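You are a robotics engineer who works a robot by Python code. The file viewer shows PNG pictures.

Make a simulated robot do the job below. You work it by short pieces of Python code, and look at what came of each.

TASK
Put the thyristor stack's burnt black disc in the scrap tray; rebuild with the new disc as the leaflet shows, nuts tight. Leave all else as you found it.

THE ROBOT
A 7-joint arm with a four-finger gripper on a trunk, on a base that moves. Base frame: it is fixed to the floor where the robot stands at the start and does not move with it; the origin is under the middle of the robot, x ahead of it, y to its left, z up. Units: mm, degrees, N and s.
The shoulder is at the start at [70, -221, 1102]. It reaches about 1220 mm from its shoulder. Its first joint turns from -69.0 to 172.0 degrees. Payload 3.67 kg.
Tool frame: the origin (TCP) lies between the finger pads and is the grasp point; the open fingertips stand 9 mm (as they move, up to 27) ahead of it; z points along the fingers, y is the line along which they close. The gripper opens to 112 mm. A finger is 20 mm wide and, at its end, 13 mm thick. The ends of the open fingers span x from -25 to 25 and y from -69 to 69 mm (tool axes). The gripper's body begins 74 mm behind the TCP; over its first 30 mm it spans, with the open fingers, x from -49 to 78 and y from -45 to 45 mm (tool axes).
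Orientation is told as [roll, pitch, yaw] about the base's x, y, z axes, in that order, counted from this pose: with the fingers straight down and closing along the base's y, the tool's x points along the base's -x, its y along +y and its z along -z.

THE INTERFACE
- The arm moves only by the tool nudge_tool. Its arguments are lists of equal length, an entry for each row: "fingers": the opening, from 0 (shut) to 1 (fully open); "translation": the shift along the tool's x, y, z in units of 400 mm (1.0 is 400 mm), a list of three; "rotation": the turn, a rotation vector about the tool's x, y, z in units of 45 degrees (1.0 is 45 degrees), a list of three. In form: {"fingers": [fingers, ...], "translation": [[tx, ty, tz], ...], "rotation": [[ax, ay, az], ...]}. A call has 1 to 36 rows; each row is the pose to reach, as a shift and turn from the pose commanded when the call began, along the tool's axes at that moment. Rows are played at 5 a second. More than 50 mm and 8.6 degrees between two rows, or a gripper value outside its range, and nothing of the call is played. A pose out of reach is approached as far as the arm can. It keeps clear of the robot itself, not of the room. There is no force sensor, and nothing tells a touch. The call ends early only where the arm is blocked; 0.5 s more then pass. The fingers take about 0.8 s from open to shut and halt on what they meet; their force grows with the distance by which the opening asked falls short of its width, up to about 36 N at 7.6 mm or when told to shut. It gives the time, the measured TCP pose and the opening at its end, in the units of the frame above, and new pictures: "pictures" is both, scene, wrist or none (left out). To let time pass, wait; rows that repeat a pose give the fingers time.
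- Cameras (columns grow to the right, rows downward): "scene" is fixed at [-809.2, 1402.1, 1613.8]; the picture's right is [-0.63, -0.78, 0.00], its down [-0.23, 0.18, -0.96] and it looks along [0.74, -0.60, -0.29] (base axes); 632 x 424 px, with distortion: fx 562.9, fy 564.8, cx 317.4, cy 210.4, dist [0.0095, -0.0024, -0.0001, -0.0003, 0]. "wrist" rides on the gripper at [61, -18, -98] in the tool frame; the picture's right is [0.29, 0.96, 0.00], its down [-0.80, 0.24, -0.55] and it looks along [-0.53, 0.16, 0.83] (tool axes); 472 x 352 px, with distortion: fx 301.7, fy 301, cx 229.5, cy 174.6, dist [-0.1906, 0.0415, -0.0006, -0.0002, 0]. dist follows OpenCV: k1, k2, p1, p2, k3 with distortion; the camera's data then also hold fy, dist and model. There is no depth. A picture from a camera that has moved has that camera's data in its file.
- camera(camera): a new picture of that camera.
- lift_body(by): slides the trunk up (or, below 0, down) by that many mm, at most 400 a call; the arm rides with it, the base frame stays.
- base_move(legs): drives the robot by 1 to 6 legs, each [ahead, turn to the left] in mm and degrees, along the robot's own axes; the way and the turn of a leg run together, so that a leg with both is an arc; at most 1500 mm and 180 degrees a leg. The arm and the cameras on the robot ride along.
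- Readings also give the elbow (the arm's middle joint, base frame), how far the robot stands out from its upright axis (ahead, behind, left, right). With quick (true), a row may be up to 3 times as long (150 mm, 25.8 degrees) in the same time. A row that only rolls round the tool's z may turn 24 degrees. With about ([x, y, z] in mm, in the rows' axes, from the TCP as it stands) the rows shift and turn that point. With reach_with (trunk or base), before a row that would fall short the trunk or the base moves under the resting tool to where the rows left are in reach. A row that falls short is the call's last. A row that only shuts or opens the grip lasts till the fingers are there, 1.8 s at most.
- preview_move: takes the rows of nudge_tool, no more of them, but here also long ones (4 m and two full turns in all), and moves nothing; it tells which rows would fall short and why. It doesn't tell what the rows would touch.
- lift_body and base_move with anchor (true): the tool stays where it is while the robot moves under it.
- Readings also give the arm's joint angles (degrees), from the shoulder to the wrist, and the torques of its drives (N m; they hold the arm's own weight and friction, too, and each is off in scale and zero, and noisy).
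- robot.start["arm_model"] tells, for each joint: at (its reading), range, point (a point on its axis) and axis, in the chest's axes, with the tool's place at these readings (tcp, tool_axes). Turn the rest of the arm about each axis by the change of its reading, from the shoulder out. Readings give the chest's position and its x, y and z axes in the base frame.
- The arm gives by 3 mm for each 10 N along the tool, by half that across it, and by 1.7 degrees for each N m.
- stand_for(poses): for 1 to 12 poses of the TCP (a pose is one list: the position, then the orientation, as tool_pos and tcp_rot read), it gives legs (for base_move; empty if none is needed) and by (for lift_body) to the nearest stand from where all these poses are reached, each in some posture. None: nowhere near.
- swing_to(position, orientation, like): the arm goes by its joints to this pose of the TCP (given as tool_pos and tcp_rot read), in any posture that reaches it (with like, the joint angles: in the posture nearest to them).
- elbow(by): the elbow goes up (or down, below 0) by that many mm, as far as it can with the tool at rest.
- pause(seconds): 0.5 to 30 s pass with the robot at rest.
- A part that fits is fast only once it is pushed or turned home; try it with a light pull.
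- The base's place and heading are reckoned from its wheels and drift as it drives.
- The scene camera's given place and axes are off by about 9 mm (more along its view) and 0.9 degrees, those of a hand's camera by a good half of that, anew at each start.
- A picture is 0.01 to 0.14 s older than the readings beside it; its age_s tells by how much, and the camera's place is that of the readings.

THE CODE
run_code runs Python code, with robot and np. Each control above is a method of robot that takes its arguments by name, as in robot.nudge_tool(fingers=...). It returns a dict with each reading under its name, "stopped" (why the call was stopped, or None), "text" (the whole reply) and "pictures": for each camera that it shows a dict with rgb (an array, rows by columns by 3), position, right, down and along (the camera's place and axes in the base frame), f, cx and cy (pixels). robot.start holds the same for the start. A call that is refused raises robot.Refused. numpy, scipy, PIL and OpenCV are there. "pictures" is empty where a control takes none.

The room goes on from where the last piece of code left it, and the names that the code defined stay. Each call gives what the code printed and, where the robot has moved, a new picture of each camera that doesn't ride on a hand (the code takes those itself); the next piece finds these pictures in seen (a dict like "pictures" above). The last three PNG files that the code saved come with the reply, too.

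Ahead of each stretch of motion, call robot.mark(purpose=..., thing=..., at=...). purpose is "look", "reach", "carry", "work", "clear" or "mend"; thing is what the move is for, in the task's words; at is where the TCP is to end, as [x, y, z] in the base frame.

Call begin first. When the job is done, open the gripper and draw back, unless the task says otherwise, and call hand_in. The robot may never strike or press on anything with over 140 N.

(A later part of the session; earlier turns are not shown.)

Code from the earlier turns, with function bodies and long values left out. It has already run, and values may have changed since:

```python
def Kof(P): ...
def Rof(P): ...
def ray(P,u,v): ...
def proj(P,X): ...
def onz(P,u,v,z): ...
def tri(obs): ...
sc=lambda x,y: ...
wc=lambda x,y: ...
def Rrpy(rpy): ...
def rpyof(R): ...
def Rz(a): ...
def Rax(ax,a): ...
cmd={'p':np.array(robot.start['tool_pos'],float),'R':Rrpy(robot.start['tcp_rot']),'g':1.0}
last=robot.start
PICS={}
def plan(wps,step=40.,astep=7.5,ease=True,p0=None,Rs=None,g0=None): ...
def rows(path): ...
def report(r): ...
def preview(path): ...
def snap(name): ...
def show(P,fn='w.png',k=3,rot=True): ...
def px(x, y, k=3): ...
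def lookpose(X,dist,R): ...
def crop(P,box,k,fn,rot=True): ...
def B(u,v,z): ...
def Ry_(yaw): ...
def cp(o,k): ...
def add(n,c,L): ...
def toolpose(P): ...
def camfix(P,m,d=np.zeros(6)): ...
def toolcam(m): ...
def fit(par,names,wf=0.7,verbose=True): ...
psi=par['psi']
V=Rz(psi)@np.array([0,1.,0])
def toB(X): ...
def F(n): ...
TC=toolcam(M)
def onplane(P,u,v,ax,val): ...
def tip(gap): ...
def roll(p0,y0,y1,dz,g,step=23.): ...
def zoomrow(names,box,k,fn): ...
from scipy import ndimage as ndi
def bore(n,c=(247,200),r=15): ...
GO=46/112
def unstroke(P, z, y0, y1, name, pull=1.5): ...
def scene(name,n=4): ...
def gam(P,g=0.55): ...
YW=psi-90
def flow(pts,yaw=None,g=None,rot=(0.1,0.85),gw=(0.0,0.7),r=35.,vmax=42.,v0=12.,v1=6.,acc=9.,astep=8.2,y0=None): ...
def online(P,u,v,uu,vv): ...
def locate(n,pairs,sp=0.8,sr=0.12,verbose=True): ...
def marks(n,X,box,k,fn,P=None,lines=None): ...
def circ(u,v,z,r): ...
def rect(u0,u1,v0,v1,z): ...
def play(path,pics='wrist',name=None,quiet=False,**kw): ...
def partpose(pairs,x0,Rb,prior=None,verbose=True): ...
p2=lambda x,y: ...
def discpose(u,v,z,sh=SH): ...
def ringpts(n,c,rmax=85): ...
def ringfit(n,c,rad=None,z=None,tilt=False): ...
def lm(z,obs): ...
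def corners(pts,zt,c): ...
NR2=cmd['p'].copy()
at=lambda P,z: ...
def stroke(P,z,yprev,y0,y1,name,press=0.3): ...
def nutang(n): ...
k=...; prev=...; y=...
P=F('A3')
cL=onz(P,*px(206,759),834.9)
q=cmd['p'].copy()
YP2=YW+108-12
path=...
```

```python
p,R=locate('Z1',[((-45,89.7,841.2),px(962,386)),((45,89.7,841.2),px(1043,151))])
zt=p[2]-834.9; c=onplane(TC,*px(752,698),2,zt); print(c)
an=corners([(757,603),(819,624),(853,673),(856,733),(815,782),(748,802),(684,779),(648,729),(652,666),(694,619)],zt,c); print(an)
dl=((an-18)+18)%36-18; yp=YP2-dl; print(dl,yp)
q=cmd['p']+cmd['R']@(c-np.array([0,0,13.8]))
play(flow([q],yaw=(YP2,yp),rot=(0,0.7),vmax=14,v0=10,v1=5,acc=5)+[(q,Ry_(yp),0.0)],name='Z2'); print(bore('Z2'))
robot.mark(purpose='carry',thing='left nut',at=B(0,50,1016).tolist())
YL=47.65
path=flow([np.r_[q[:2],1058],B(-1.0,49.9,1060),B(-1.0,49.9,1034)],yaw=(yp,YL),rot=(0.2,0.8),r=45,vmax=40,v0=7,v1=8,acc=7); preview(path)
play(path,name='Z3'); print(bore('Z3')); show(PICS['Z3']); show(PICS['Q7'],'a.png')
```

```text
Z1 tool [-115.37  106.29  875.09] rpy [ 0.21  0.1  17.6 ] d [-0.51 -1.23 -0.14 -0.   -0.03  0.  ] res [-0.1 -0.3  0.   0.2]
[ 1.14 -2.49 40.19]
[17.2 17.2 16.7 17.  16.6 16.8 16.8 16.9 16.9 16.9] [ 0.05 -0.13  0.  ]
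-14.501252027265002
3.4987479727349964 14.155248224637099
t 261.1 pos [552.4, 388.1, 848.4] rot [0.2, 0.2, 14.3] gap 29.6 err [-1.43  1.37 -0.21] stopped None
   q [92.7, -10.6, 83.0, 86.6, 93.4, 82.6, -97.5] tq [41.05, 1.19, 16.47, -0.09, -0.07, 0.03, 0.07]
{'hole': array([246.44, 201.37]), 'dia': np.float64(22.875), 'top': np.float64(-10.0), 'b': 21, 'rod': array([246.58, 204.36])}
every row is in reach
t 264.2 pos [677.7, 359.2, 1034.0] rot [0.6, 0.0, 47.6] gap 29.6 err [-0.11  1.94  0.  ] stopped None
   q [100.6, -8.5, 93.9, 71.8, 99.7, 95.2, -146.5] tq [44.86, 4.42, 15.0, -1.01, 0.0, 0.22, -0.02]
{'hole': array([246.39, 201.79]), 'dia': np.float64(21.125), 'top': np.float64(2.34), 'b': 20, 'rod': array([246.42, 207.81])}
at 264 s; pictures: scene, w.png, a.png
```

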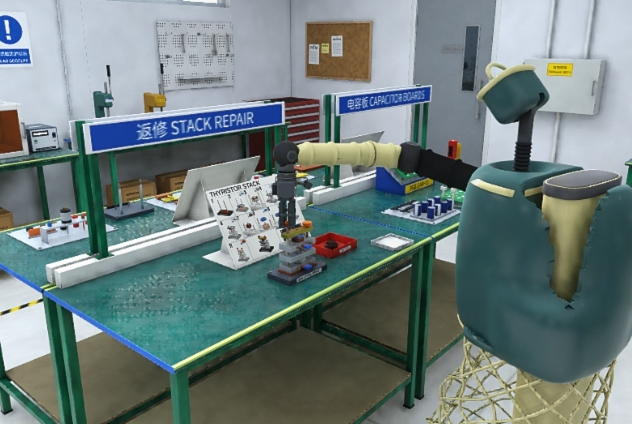

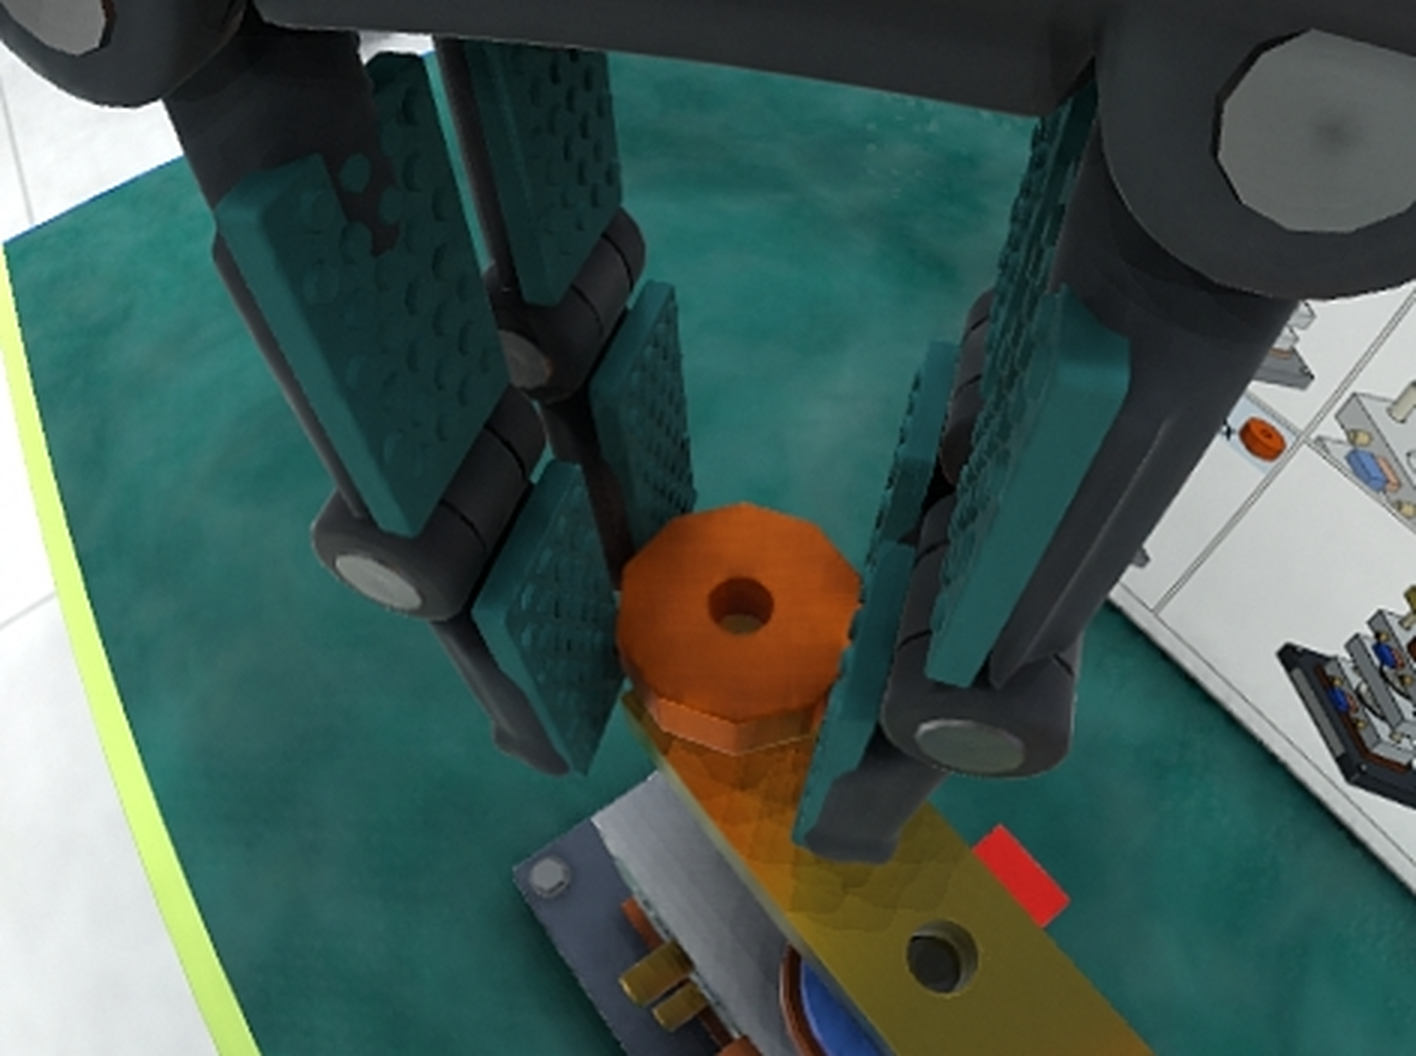

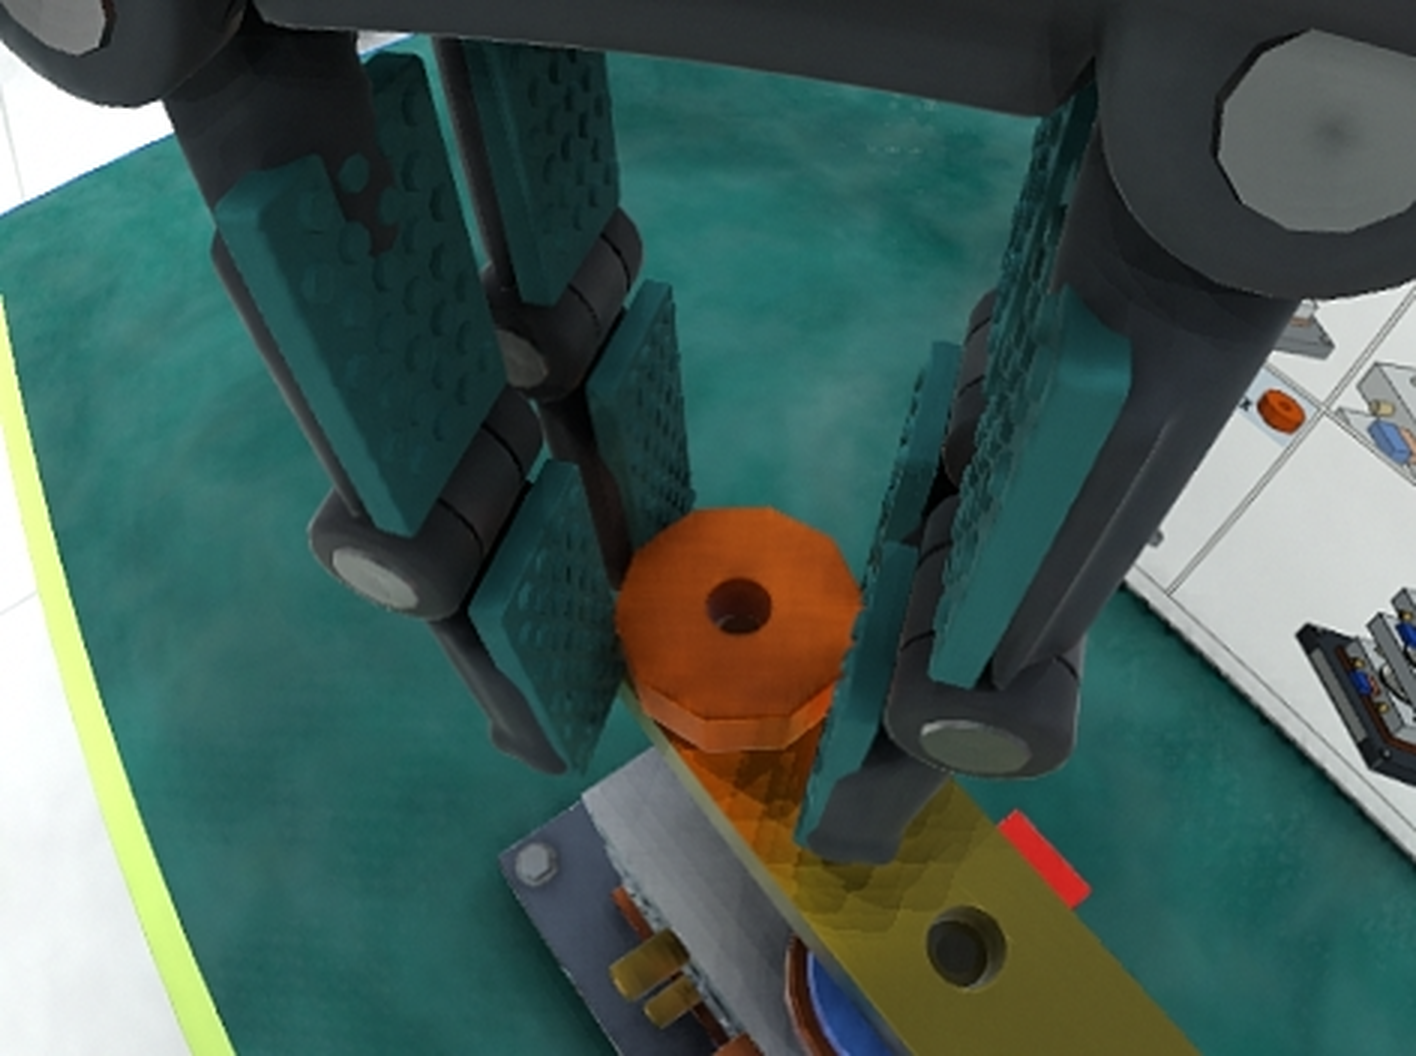

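```python
for n,L,h in [('Q7',[((0,0,981),px(966,947)),((-45,89.7,841.2),px(536,862)),((-27.9,63.9,941.5),px(582,795)),((55.9,12.9,897.6),px(1016,809)),((55.9,-12.9,897.6),px(1092,888))],(245.8,202.2)),
              ('Z3',[((0,0,981),px(942,958)),((-45,89.7,841.2),px(549,876)),((-27.9,63.9,941.5),px(592,818)),((55.9,12.9,897.6),px(1002,823)),((55.9,-12.9,897.6),px(1071,899))],(246.4,201.6))]:
    p,R=locate(n,L,sp=1.5,sr=0.15); hh=onplane(TC,471-h[0],351-h[1],0,0); print('   nut',hh,toB(p+R@hh),toB(p+R@(hh+[0,0,16])))
print(toB(cmd['p']),toB(np.array(last['tool_pos'])),toB(toolpose(PICS['Z3'])[0]))
```

```text
Q7 tool [  -0.25   50.96 1018.77] rpy [ 0.    0.01 47.74] d [-0.65  0.94  0.88 -0.24 -0.08  0.08] res [ 0.1  0.2 -0.1 -0.1  0.2 -0.2 -0.3  0.5  0.  -0.3]
   nut [ 0.    0.21 14.38] [  -0.38   51.13 1004.39] [ -0.38  51.12 988.39]
Z3 tool [  -0.03   50.07 1034.39] rpy [ 0.45 -0.02 47.5 ] d [ 0.6  -1.12  0.55  0.02 -0.01 -0.19] res [ 0.1 -0.   0.3  0.2 -0.3  0.   0.1 -0.  -0.5 -0.2]
   nut [ 0.   -0.03 13.76] [  -0.07   50.14 1020.63] [  -0.14   50.24 1004.63]
[  -1.    49.9 1034. ] [  -0.71   51.82 1034.  ] [  -0.39   51.29 1033.84]
at 264 s; pictures: none, as the robot has not moved
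```

```python
q=cmd['p']+V*0.2
play([(at(q,z),cmd['R'],0) for z in (1031,1028,1025.5,1023,1020.5)],name='Z4'); print(bore('Z4'),toB(toolpose(PICS['Z4'])[0]))
zoomrow(['Z3','Z4','Q7'],(217,172,277,232),9,'a.png')
```

```text
t 265.5 pos [678.7, 356.4, 1020.8] rot [0.5, 0.0, 47.6] gap 29.6 err [ 0.93 -1.06  0.3 ] stopped None
   q [99.9, -8.2, 93.2, 72.5, 99.2, 94.4, -146.2] tq [44.98, 4.15, 15.42, -0.88, 0.06, -0.05, 0.2]
{'hole': array([246.46, 202.44]), 'dia': np.float64(21.375), 'top': np.float64(1.94), 'b': 19, 'rod': array([245.6, 206.6])} [   1.64   49.57 1019.41]
at 266 s; pictures: scene, a.png
```

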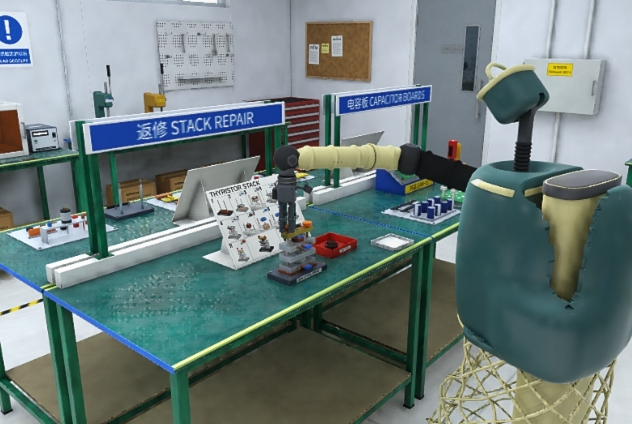

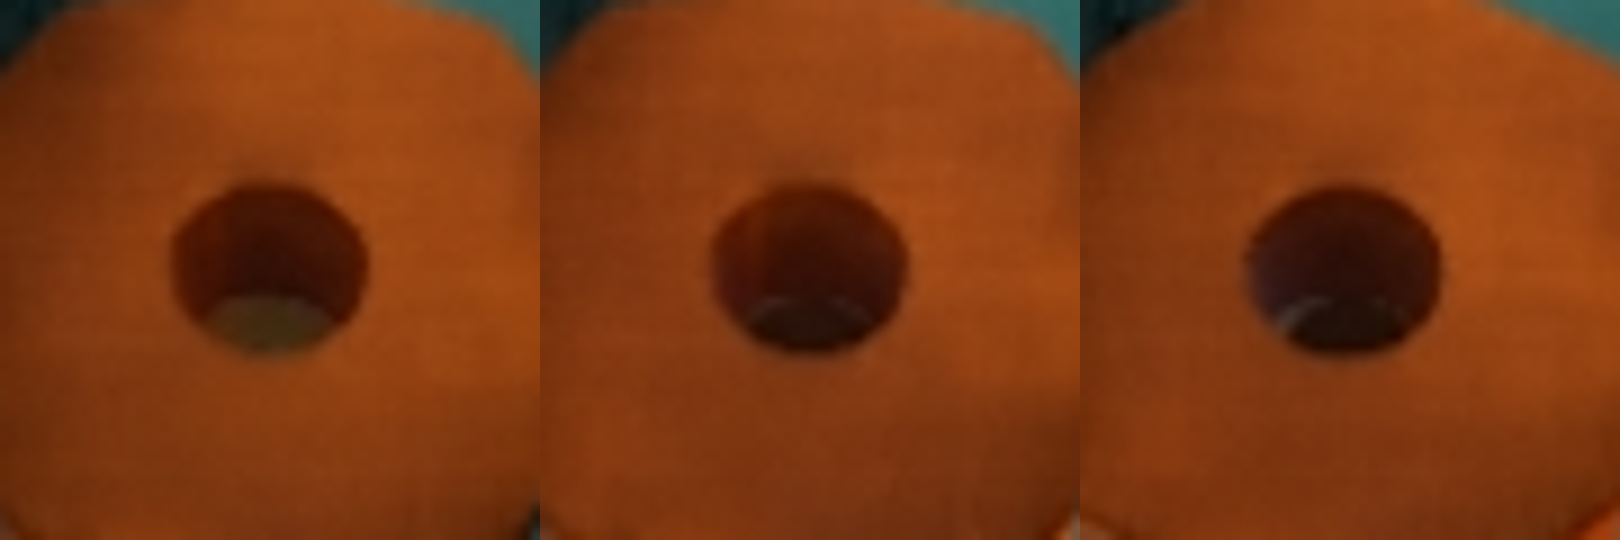

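```python
robot.mark(purpose='work',thing='left nut',at=B(0,50,1011).tolist())
NL2=cmd['p'].copy(); NL2[0]+=0.5
path=[(at(NL2,z),Ry_(YL),0) for z in (1017.5,1015.6,1014.8)]+roll(at(NL2,1014.8),YL,YL-10,0,0,10)+roll(at(NL2,1014.8),YL-10,-258.35,-1.1,0,23)
play(path,name='Z5'); b=bore('Z5'); print(b,toB(toolpose(PICS['Z5'])[0]))
names=['Z5']; zL=1014.8; prev=b['top']
if -3.3<prev<-1.2:
    for i in (6,7,8):
        zL=stroke(NL2,zL,-258.35,65.65,-258.35,f'Z{i}',press=0.2); names.append(f'Z{i}'); t=bore(f'Z{i}')['top']
        if not 0.5<prev-t<2.2 or last['joint torques'][6]>0.45: break
        prev=t
zoomrow(names,(222,177,272,227),8,'a.png'); show(PICS[names[-1]],k=2)
```

```text
t 269.4 pos [678.2, 358.2, 1015.1] rot [0.0, -0.2, 101.5] gap 29.6 err [-0.07  0.74  1.4 ] stopped None
   q [117.2, -10.8, 70.2, 72.7, 124.0, 76.3, 153.1] tq [40.14, 10.11, 10.31, -5.85, 0.11, 0.34, 0.08]
{'hole': array([246.47, 201.94]), 'dia': np.float64(22.75), 'top': np.float64(-2.56), 'b': 26, 'rod': array([246.8 , 205.42])} [   0.84   51.5  1014.02]
t 276.6 pos [678.3, 357.4, 1014.1] rot [0.1, -0.4, 101.5] gap 29.6 err [ 0.03 -0.06  0.67] stopped None
   q [122.4, -13.1, 63.0, 72.8, 132.9, 71.3, 149.1] tq [41.24, 14.53, 9.24, -10.52, 0.12, 0.41, -0.01]
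    Z6 {'hole': array([246.58, 202.05]), 'dia': np.float64(23.125), 'top': np.float64(-3.8), 'b': 49, 'rod': array([246.29, 205.02])} [   0.79   50.89 1013.83]
t 283.9 pos [678.1, 357.6, 1012.4] rot [0.0, -0.6, 101.3] gap 30.9 err [-0.17  0.14  0.14] stopped None
   q [122.2, -12.8, 63.2, 73.1, 132.5, 71.0, 149.6] tq [39.3, 15.35, 8.6, -8.29, 0.31, 1.28, 0.05]
    Z7 {'hole': array([246.25, 201.75]), 'dia': np.float64(23.25), 'top': np.float64(-5.0), 'b': 79, 'rod': array([245.92, 203.3 ])} [   0.09   50.17 1011.65]
t 291.4 pos [678.6, 358.0, 1012.3] rot [0.0, -0.3, 101.8] gap 31.2 err [0.33 0.54 1.21] stopped None
   q [121.1, -12.6, 64.5, 72.9, 130.7, 72.3, 150.1] tq [40.97, 12.74, 9.65, -8.33, 0.28, 0.03, 0.01]
    Z8 {'hole': array([246.8 , 201.06]), 'dia': np.float64(22.875), 'top': np.float64(-6.44), 'b': 102, 'rod': array([246.28, 201.31])} [  -0.27   50.45 1010.81]
at 291 s; pictures: scene, a.png, w.png
```

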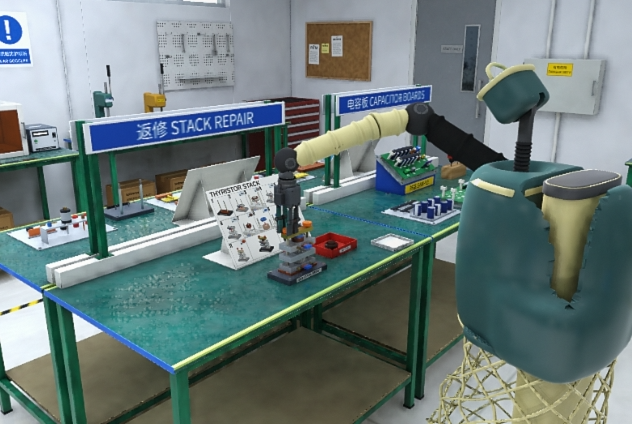

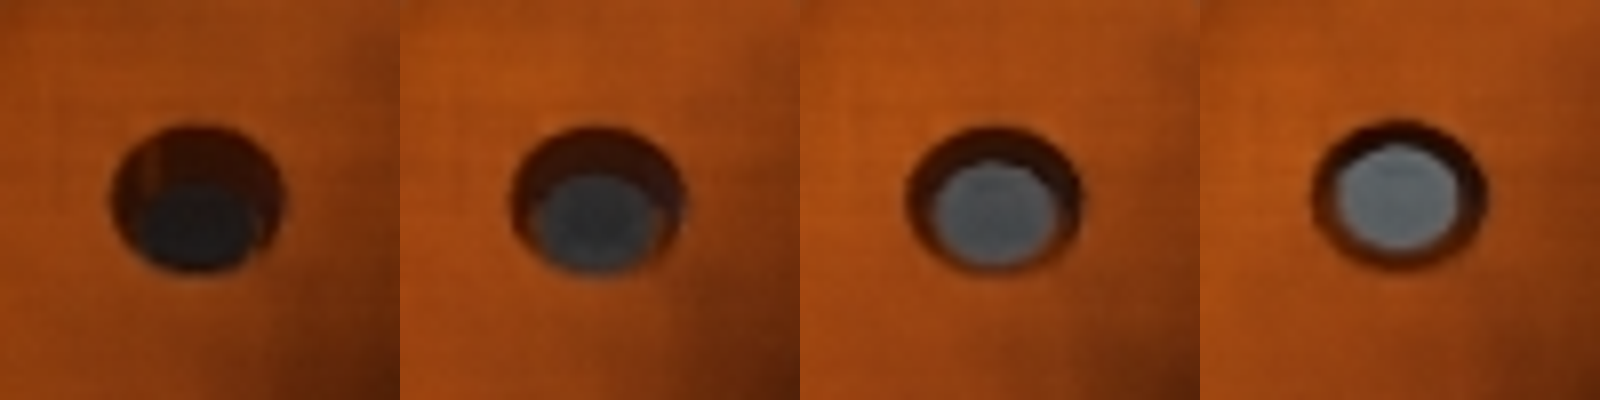

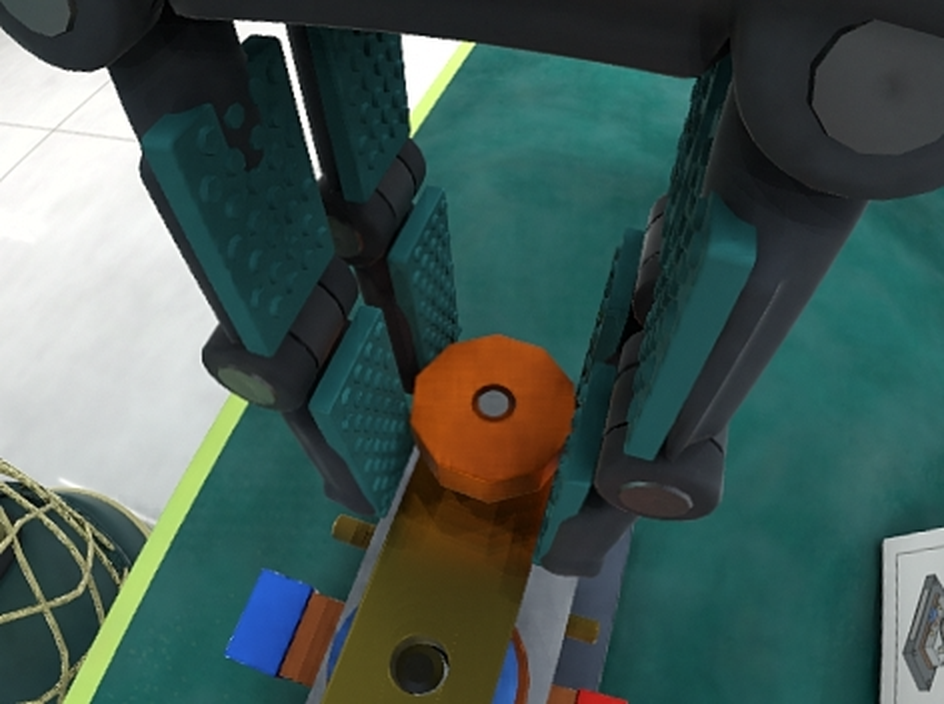

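```python
p=at(NL2,1011.2); y0=-42.35
play([(p,Ry_(-258.35),GO)]+roll(p,-258.35,y0,0,GO,23.5)+[(p,Ry_(y0),0.0)]+roll(p,y0,y0-60,-0.1,0,15),name='Z9'); y=y0-60; print(y,bore('Z9'),nutang('Z9'))
k=10
while last['joint torques'][6]<1.05 and y>-250:
    tq=last['joint torques'][6]; st=30 if tq<0.3 else (18 if tq<0.7 else 10)
    play(roll(at(NL2,1011.1),y,y-st,0,0,10),name=f'Z{k}'); y-=st; a=nutang(f'Z{k}'); print(y,bore(f'Z{k}'),a); k+=1
    if a[0]<5 or a[0]>30: break
show(PICS[f'Z{k-1}'],k=2)
```

```text
t 296.3 pos [678.4, 358.0, 1011.8] rot [-0.2, 0.0, -102.2] gap 30.4 err [0.13 0.54 0.7 ] stopped None
   q [107.5, -8.6, 82.1, 72.7, 110.0, 85.4, 1.5] tq [45.67, 8.81, 14.84, -5.57, -0.29, -0.07, 0.15]
-102.35 {'hole': array([245.35, 201.37]), 'dia': np.float64(22.625), 'top': np.float64(-6.24), 'b': 88, 'rod': array([245.56, 201.72])} (np.float64(22.2), np.float64(7.9))
t 297.8 pos [678.8, 356.4, 1010.0] rot [-0.3, 0.0, -132.3] gap 30.4 err [ 0.53 -1.06 -1.1 ] stopped None
   q [109.6, -8.9, 79.5, 72.8, 112.8, 83.3, 30.9] tq [47.74, 14.09, 14.51, -7.9, -0.72, 0.32, 0.2]
-132.35 {'hole': array([245.62, 201.71]), 'dia': np.float64(22.625), 'top': np.float64(-6.46), 'b': 82, 'rod': array([245.61, 201.65])} (np.float64(20.8), np.float64(15.3))
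t 298.9 pos [679.2, 356.5, 1010.1] rot [-0.5, -0.3, -161.6] gap 30.2 err [ 0.93 -0.96 -1.  ] stopped None
   q [111.7, -9.3, 76.7, 72.8, 116.1, 81.1, 59.1] tq [46.98, 11.36, 15.04, -7.87, -0.02, -0.11, 0.39]
-162.35 {'hole': array([246.36, 201.39]), 'dia': np.float64(22.75), 'top': np.float64(-6.89), 'b': 98, 'rod': array([246.46, 201.07])} (np.float64(16.5), np.float64(26.3))
t 299.7 pos [679.3, 356.5, 1010.2] rot [-0.3, -0.3, -179.2] gap 29.6 err [ 1.03 -0.96 -0.9 ] stopped None
   q [113.1, -9.7, 74.9, 72.7, 118.2, 79.7, 75.9] tq [44.89, 10.77, 13.29, -6.57, 0.03, -0.32, 0.64]
-180.35 {'hole': array([246.44, 201.13]), 'dia': np.float64(22.75), 'top': np.float64(-6.63), 'b': 116, 'rod': array([246.29, 201.12])} (np.float64(10.0), np.float64(15.2))
t 300.4 pos [679.2, 356.5, 1010.2] rot [-0.4, -0.5, 163.3] gap 29.6 err [ 0.93 -0.96 -0.9 ] stopped None
   q [114.6, -10.1, 72.9, 72.8, 120.5, 78.2, 92.6] tq [43.99, 12.14, 13.15, -7.84, 0.07, 0.06, 0.79]
-198.35 {'hole': array([246.53, 201.34]), 'dia': np.float64(22.75), 'top': np.float64(-6.84), 'b': 110, 'rod': array([246.22, 201.11])} (np.float64(3.2), np.float64(4.3))
at 300 s; pictures: scene, w.png
```

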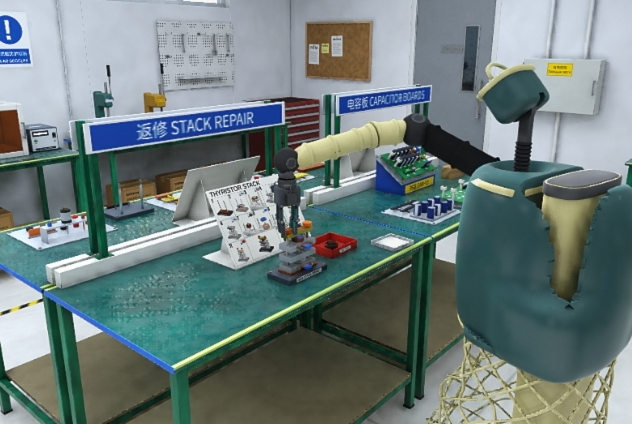

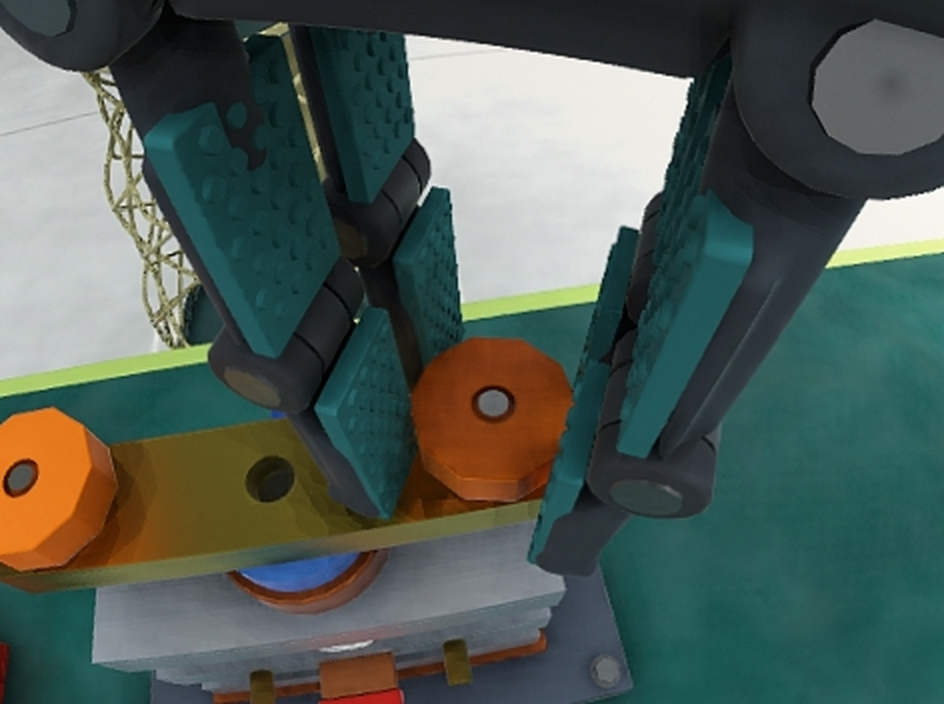

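```python
prev=nutang(f'Z{k-1}'); tot=0
for i in range(5):
    play(roll(at(NL2,1011.1),y,y-12,0,0,6),name=f'Z{k}'); y-=12; a=nutang(f'Z{k}'); k+=1
    adv=(prev[1]-a[1]+18)%36-18; tot+=adv; prev=a; print(y,a,'advance',adv,tot)
    if last['joint torques'][6]>1.02 or tot>15 or y<-255: break
show(PICS[f'Z{k-1}'],k=2); print(bore(f'Z{k-1}'))
```

```text
t 301.1 pos [679.2, 356.5, 1010.2] rot [-0.1, -0.3, 151.6] gap 29.9 err [ 0.93 -0.96 -0.9 ] stopped None
   q [115.7, -10.4, 71.5, 72.7, 122.2, 77.2, 103.7] tq [44.53, 12.09, 12.27, -7.7, 0.28, -0.38, 0.95]
-210.35 (np.float64(1.2), np.float64(30.7)) advance 9.600000000000001 9.600000000000001
t 301.8 pos [679.1, 356.5, 1010.2] rot [-0.2, -0.4, 140.0] gap 30.6 err [ 0.83 -0.96 -0.9 ] stopped None
   q [116.8, -10.8, 70.1, 72.9, 123.9, 76.1, 114.7] tq [41.86, 13.95, 11.32, -9.2, 0.65, 1.03, 1.06]
-222.35 (np.float64(34.5), np.float64(21.8)) advance 8.899999999999999 18.5
{'hole': array([246.43, 201.44]), 'dia': np.float64(22.0), 'top': np.float64(-6.82), 'b': 160, 'rod': array([246.2 , 201.26])}
at 302 s; pictures: scene, w.png
```

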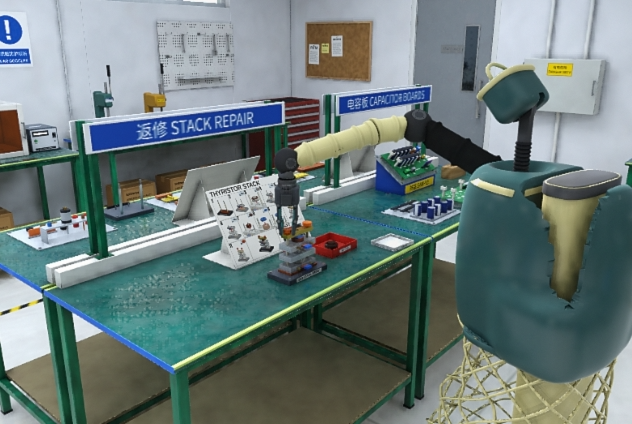

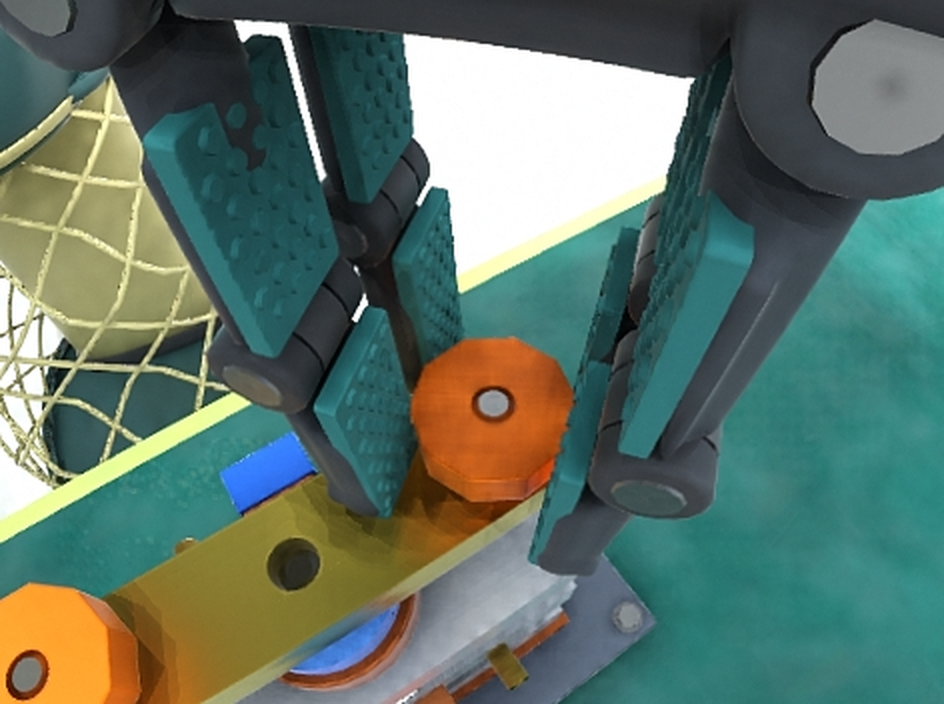

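```python
home=np.array([470.,293,1125])
robot.mark(purpose='clear',thing='thyristor stack',at=home.tolist())
play([(at(NL2,1011.1),Ry_(y+2),52/112)],name='Z30'); print(nutang('Z30'),bore('Z30'))
path=flow([at(NL2,1100),home],yaw=(y+2,0),rot=(0.14,1.0),g=1.0,gw=(0.12,0.5),r=50,vmax=42,v0=10,v1=10); print(len(path))
play(path,name='end'); show(PICS['end']); crop(PICS['end'],(200,50,370,220),7,'a.png')
s=scene('end'); crop(s,(190,150,440,310),6,'b.png',rot=False)
```

```text
t 303.2 pos [678.7, 356.9, 1009.5] rot [-0.1, -0.4, 139.4] gap 51.5 err [ 0.43 -0.56 -1.6 ] stopped None
   q [116.8, -10.9, 70.0, 72.8, 124.0, 76.1, 115.2] tq [43.32, 12.26, 12.13, -7.05, -0.1, -0.04, 0.22]
(np.float64(33.2), np.float64(22.5)) {'hole': array([246.16, 202.13]), 'dia': np.float64(22.75), 'top': np.float64(-6.76), 'b': 142, 'rod': array([245.95, 201.84])}
29
t 309.4 pos [470.5, 292.3, 1124.9] rot [0.2, 0.1, 0.0] gap 110.4 err [ 0.5 -0.7 -0.1] stopped None
   q [106.5, -1.3, 102.9, 101.2, 108.8, 98.3, -74.2] tq [37.32, 4.33, 15.55, -3.43, -0.03, 0.08, -0.05]
at 309 s; pictures: scene, w.png, a.png, b.png
```

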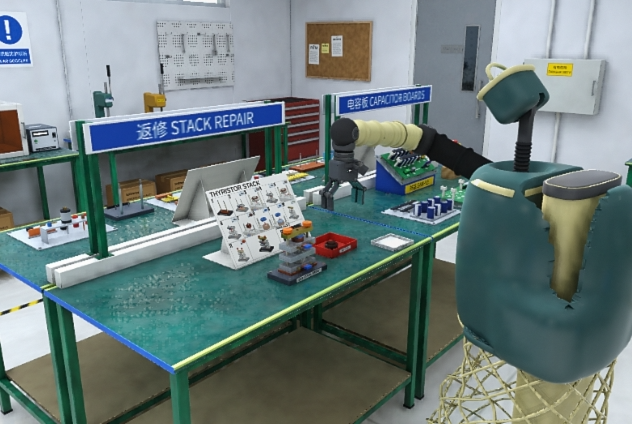

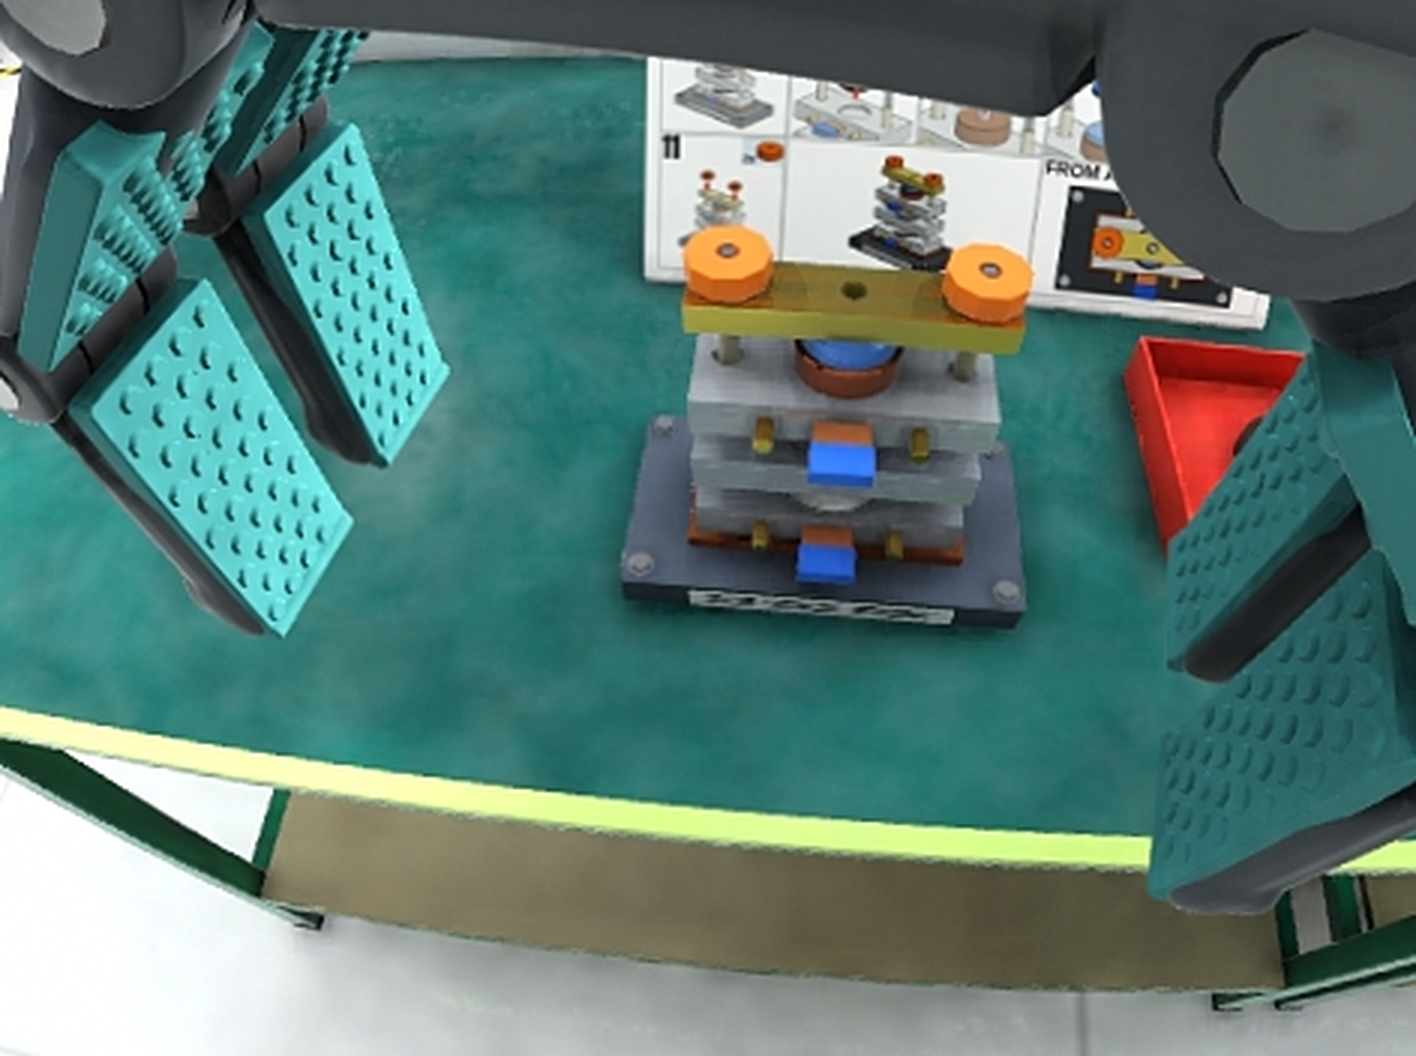

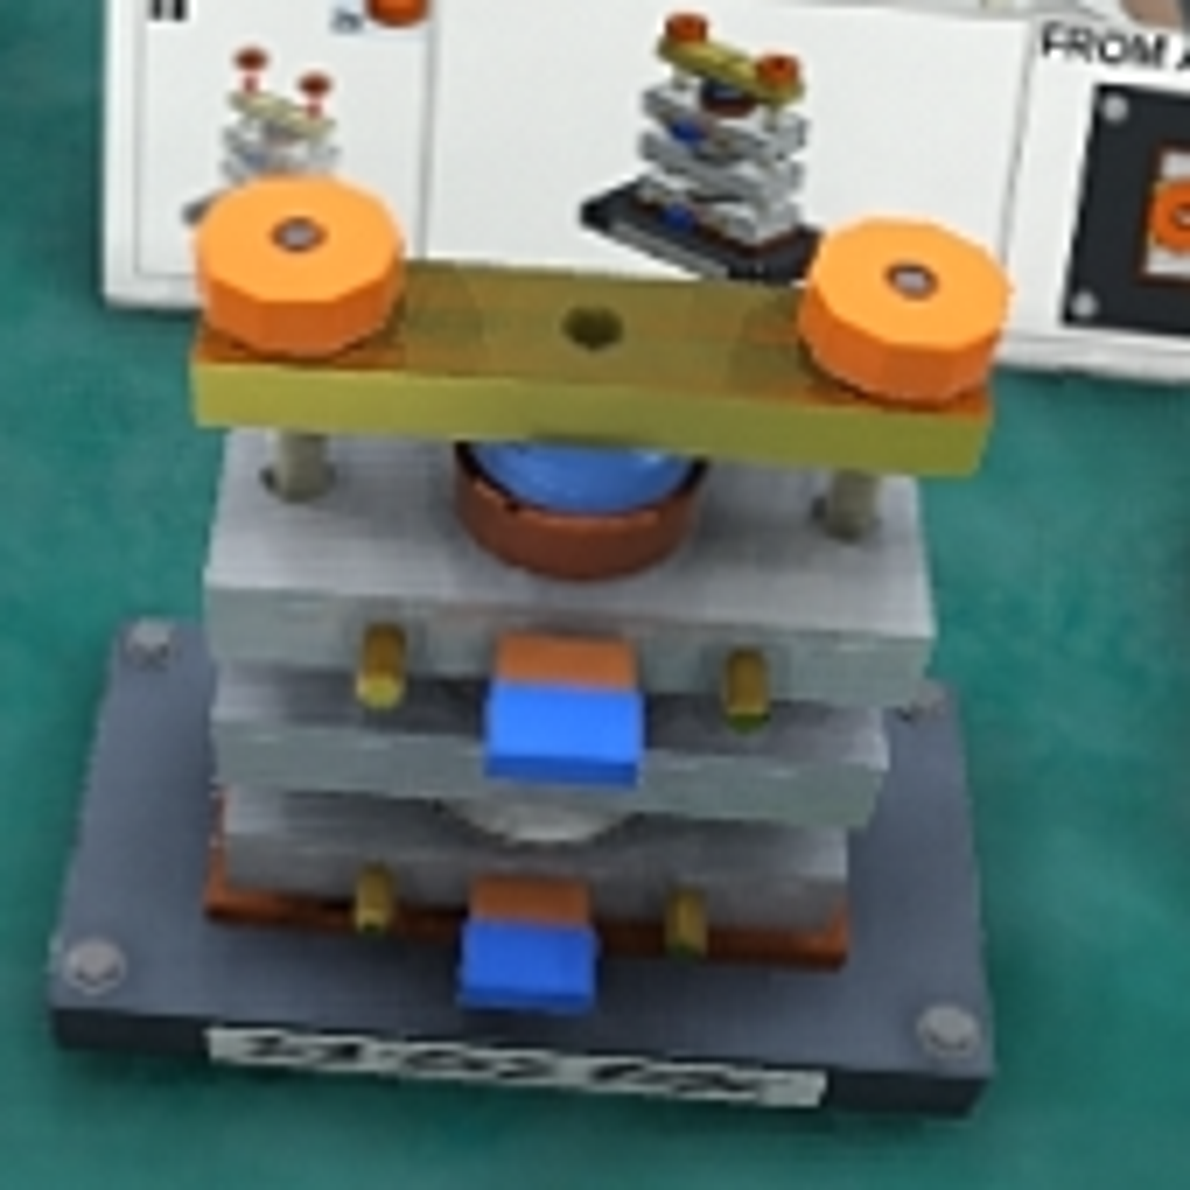

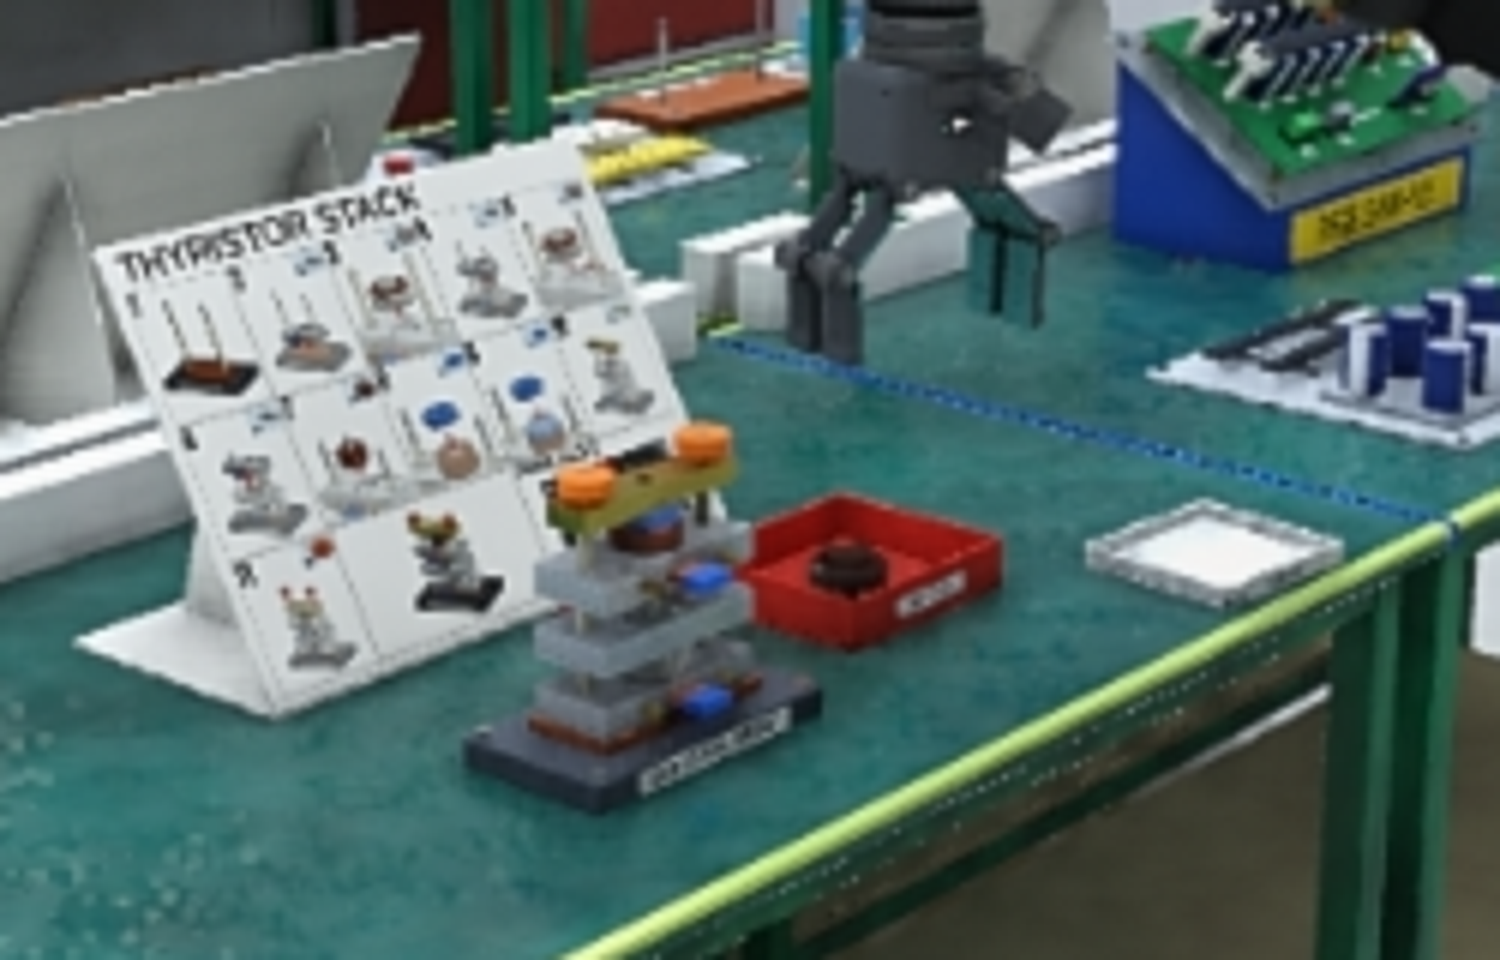

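```python
ce=cp((200,50),7)
locate('end',[((-45,89.7,841.2),ce(93,962)),((-45,-89.7,841.2),ce(949,1027)),((45,89.7,841.2),ce(148,640)),((0,49.9,997.1),ce(298,234)),((0,-49.9,997.1),ce(911,280))],sp=1,sr=0.15)
P=F('end')
for n,pp,u,v,z in [('bar L',(191,363),-14.8,65.8,981),('bar R',(992,419),-14.8,-65.8,981),('c3 L',(206,587),-27.9,63.9,941.5),('c3 R',(935,637),-27.9,-63.9,941.5),('c2 L',(213,718),-27.9,63.9,904),('c2 R',(887,768),-27.9,-63.9,904)]:
    print(n,online(P,*ce(*pp),u,v),z)
```

```text
end tool [-216.82   27.13 1125.03] rpy [ 0.13 -0.14 -0.01] d [ 0.92 -0.41 -1.11 -0.26 -0.12 -0.02] res [-0.2 -0.   0.1  0.2 -0.4  0.2  0.1 -0.4  0.1  0. ]
bar L [-14.86  66.16 981.65] 981
bar R [-14.68 -65.44 981.61] 981
c3 L [-27.88  63.76 941.33] 941.5
c3 R [-27.87 -63.83 941.89] 941.5
c2 L [-27.91  63.96 904.63] 904
c2 R [-27.79 -63.59 904.08] 904
at 309 s; pictures: none, as the robot has not moved
```

Request:
hand_in()

```text
Handed in.
```

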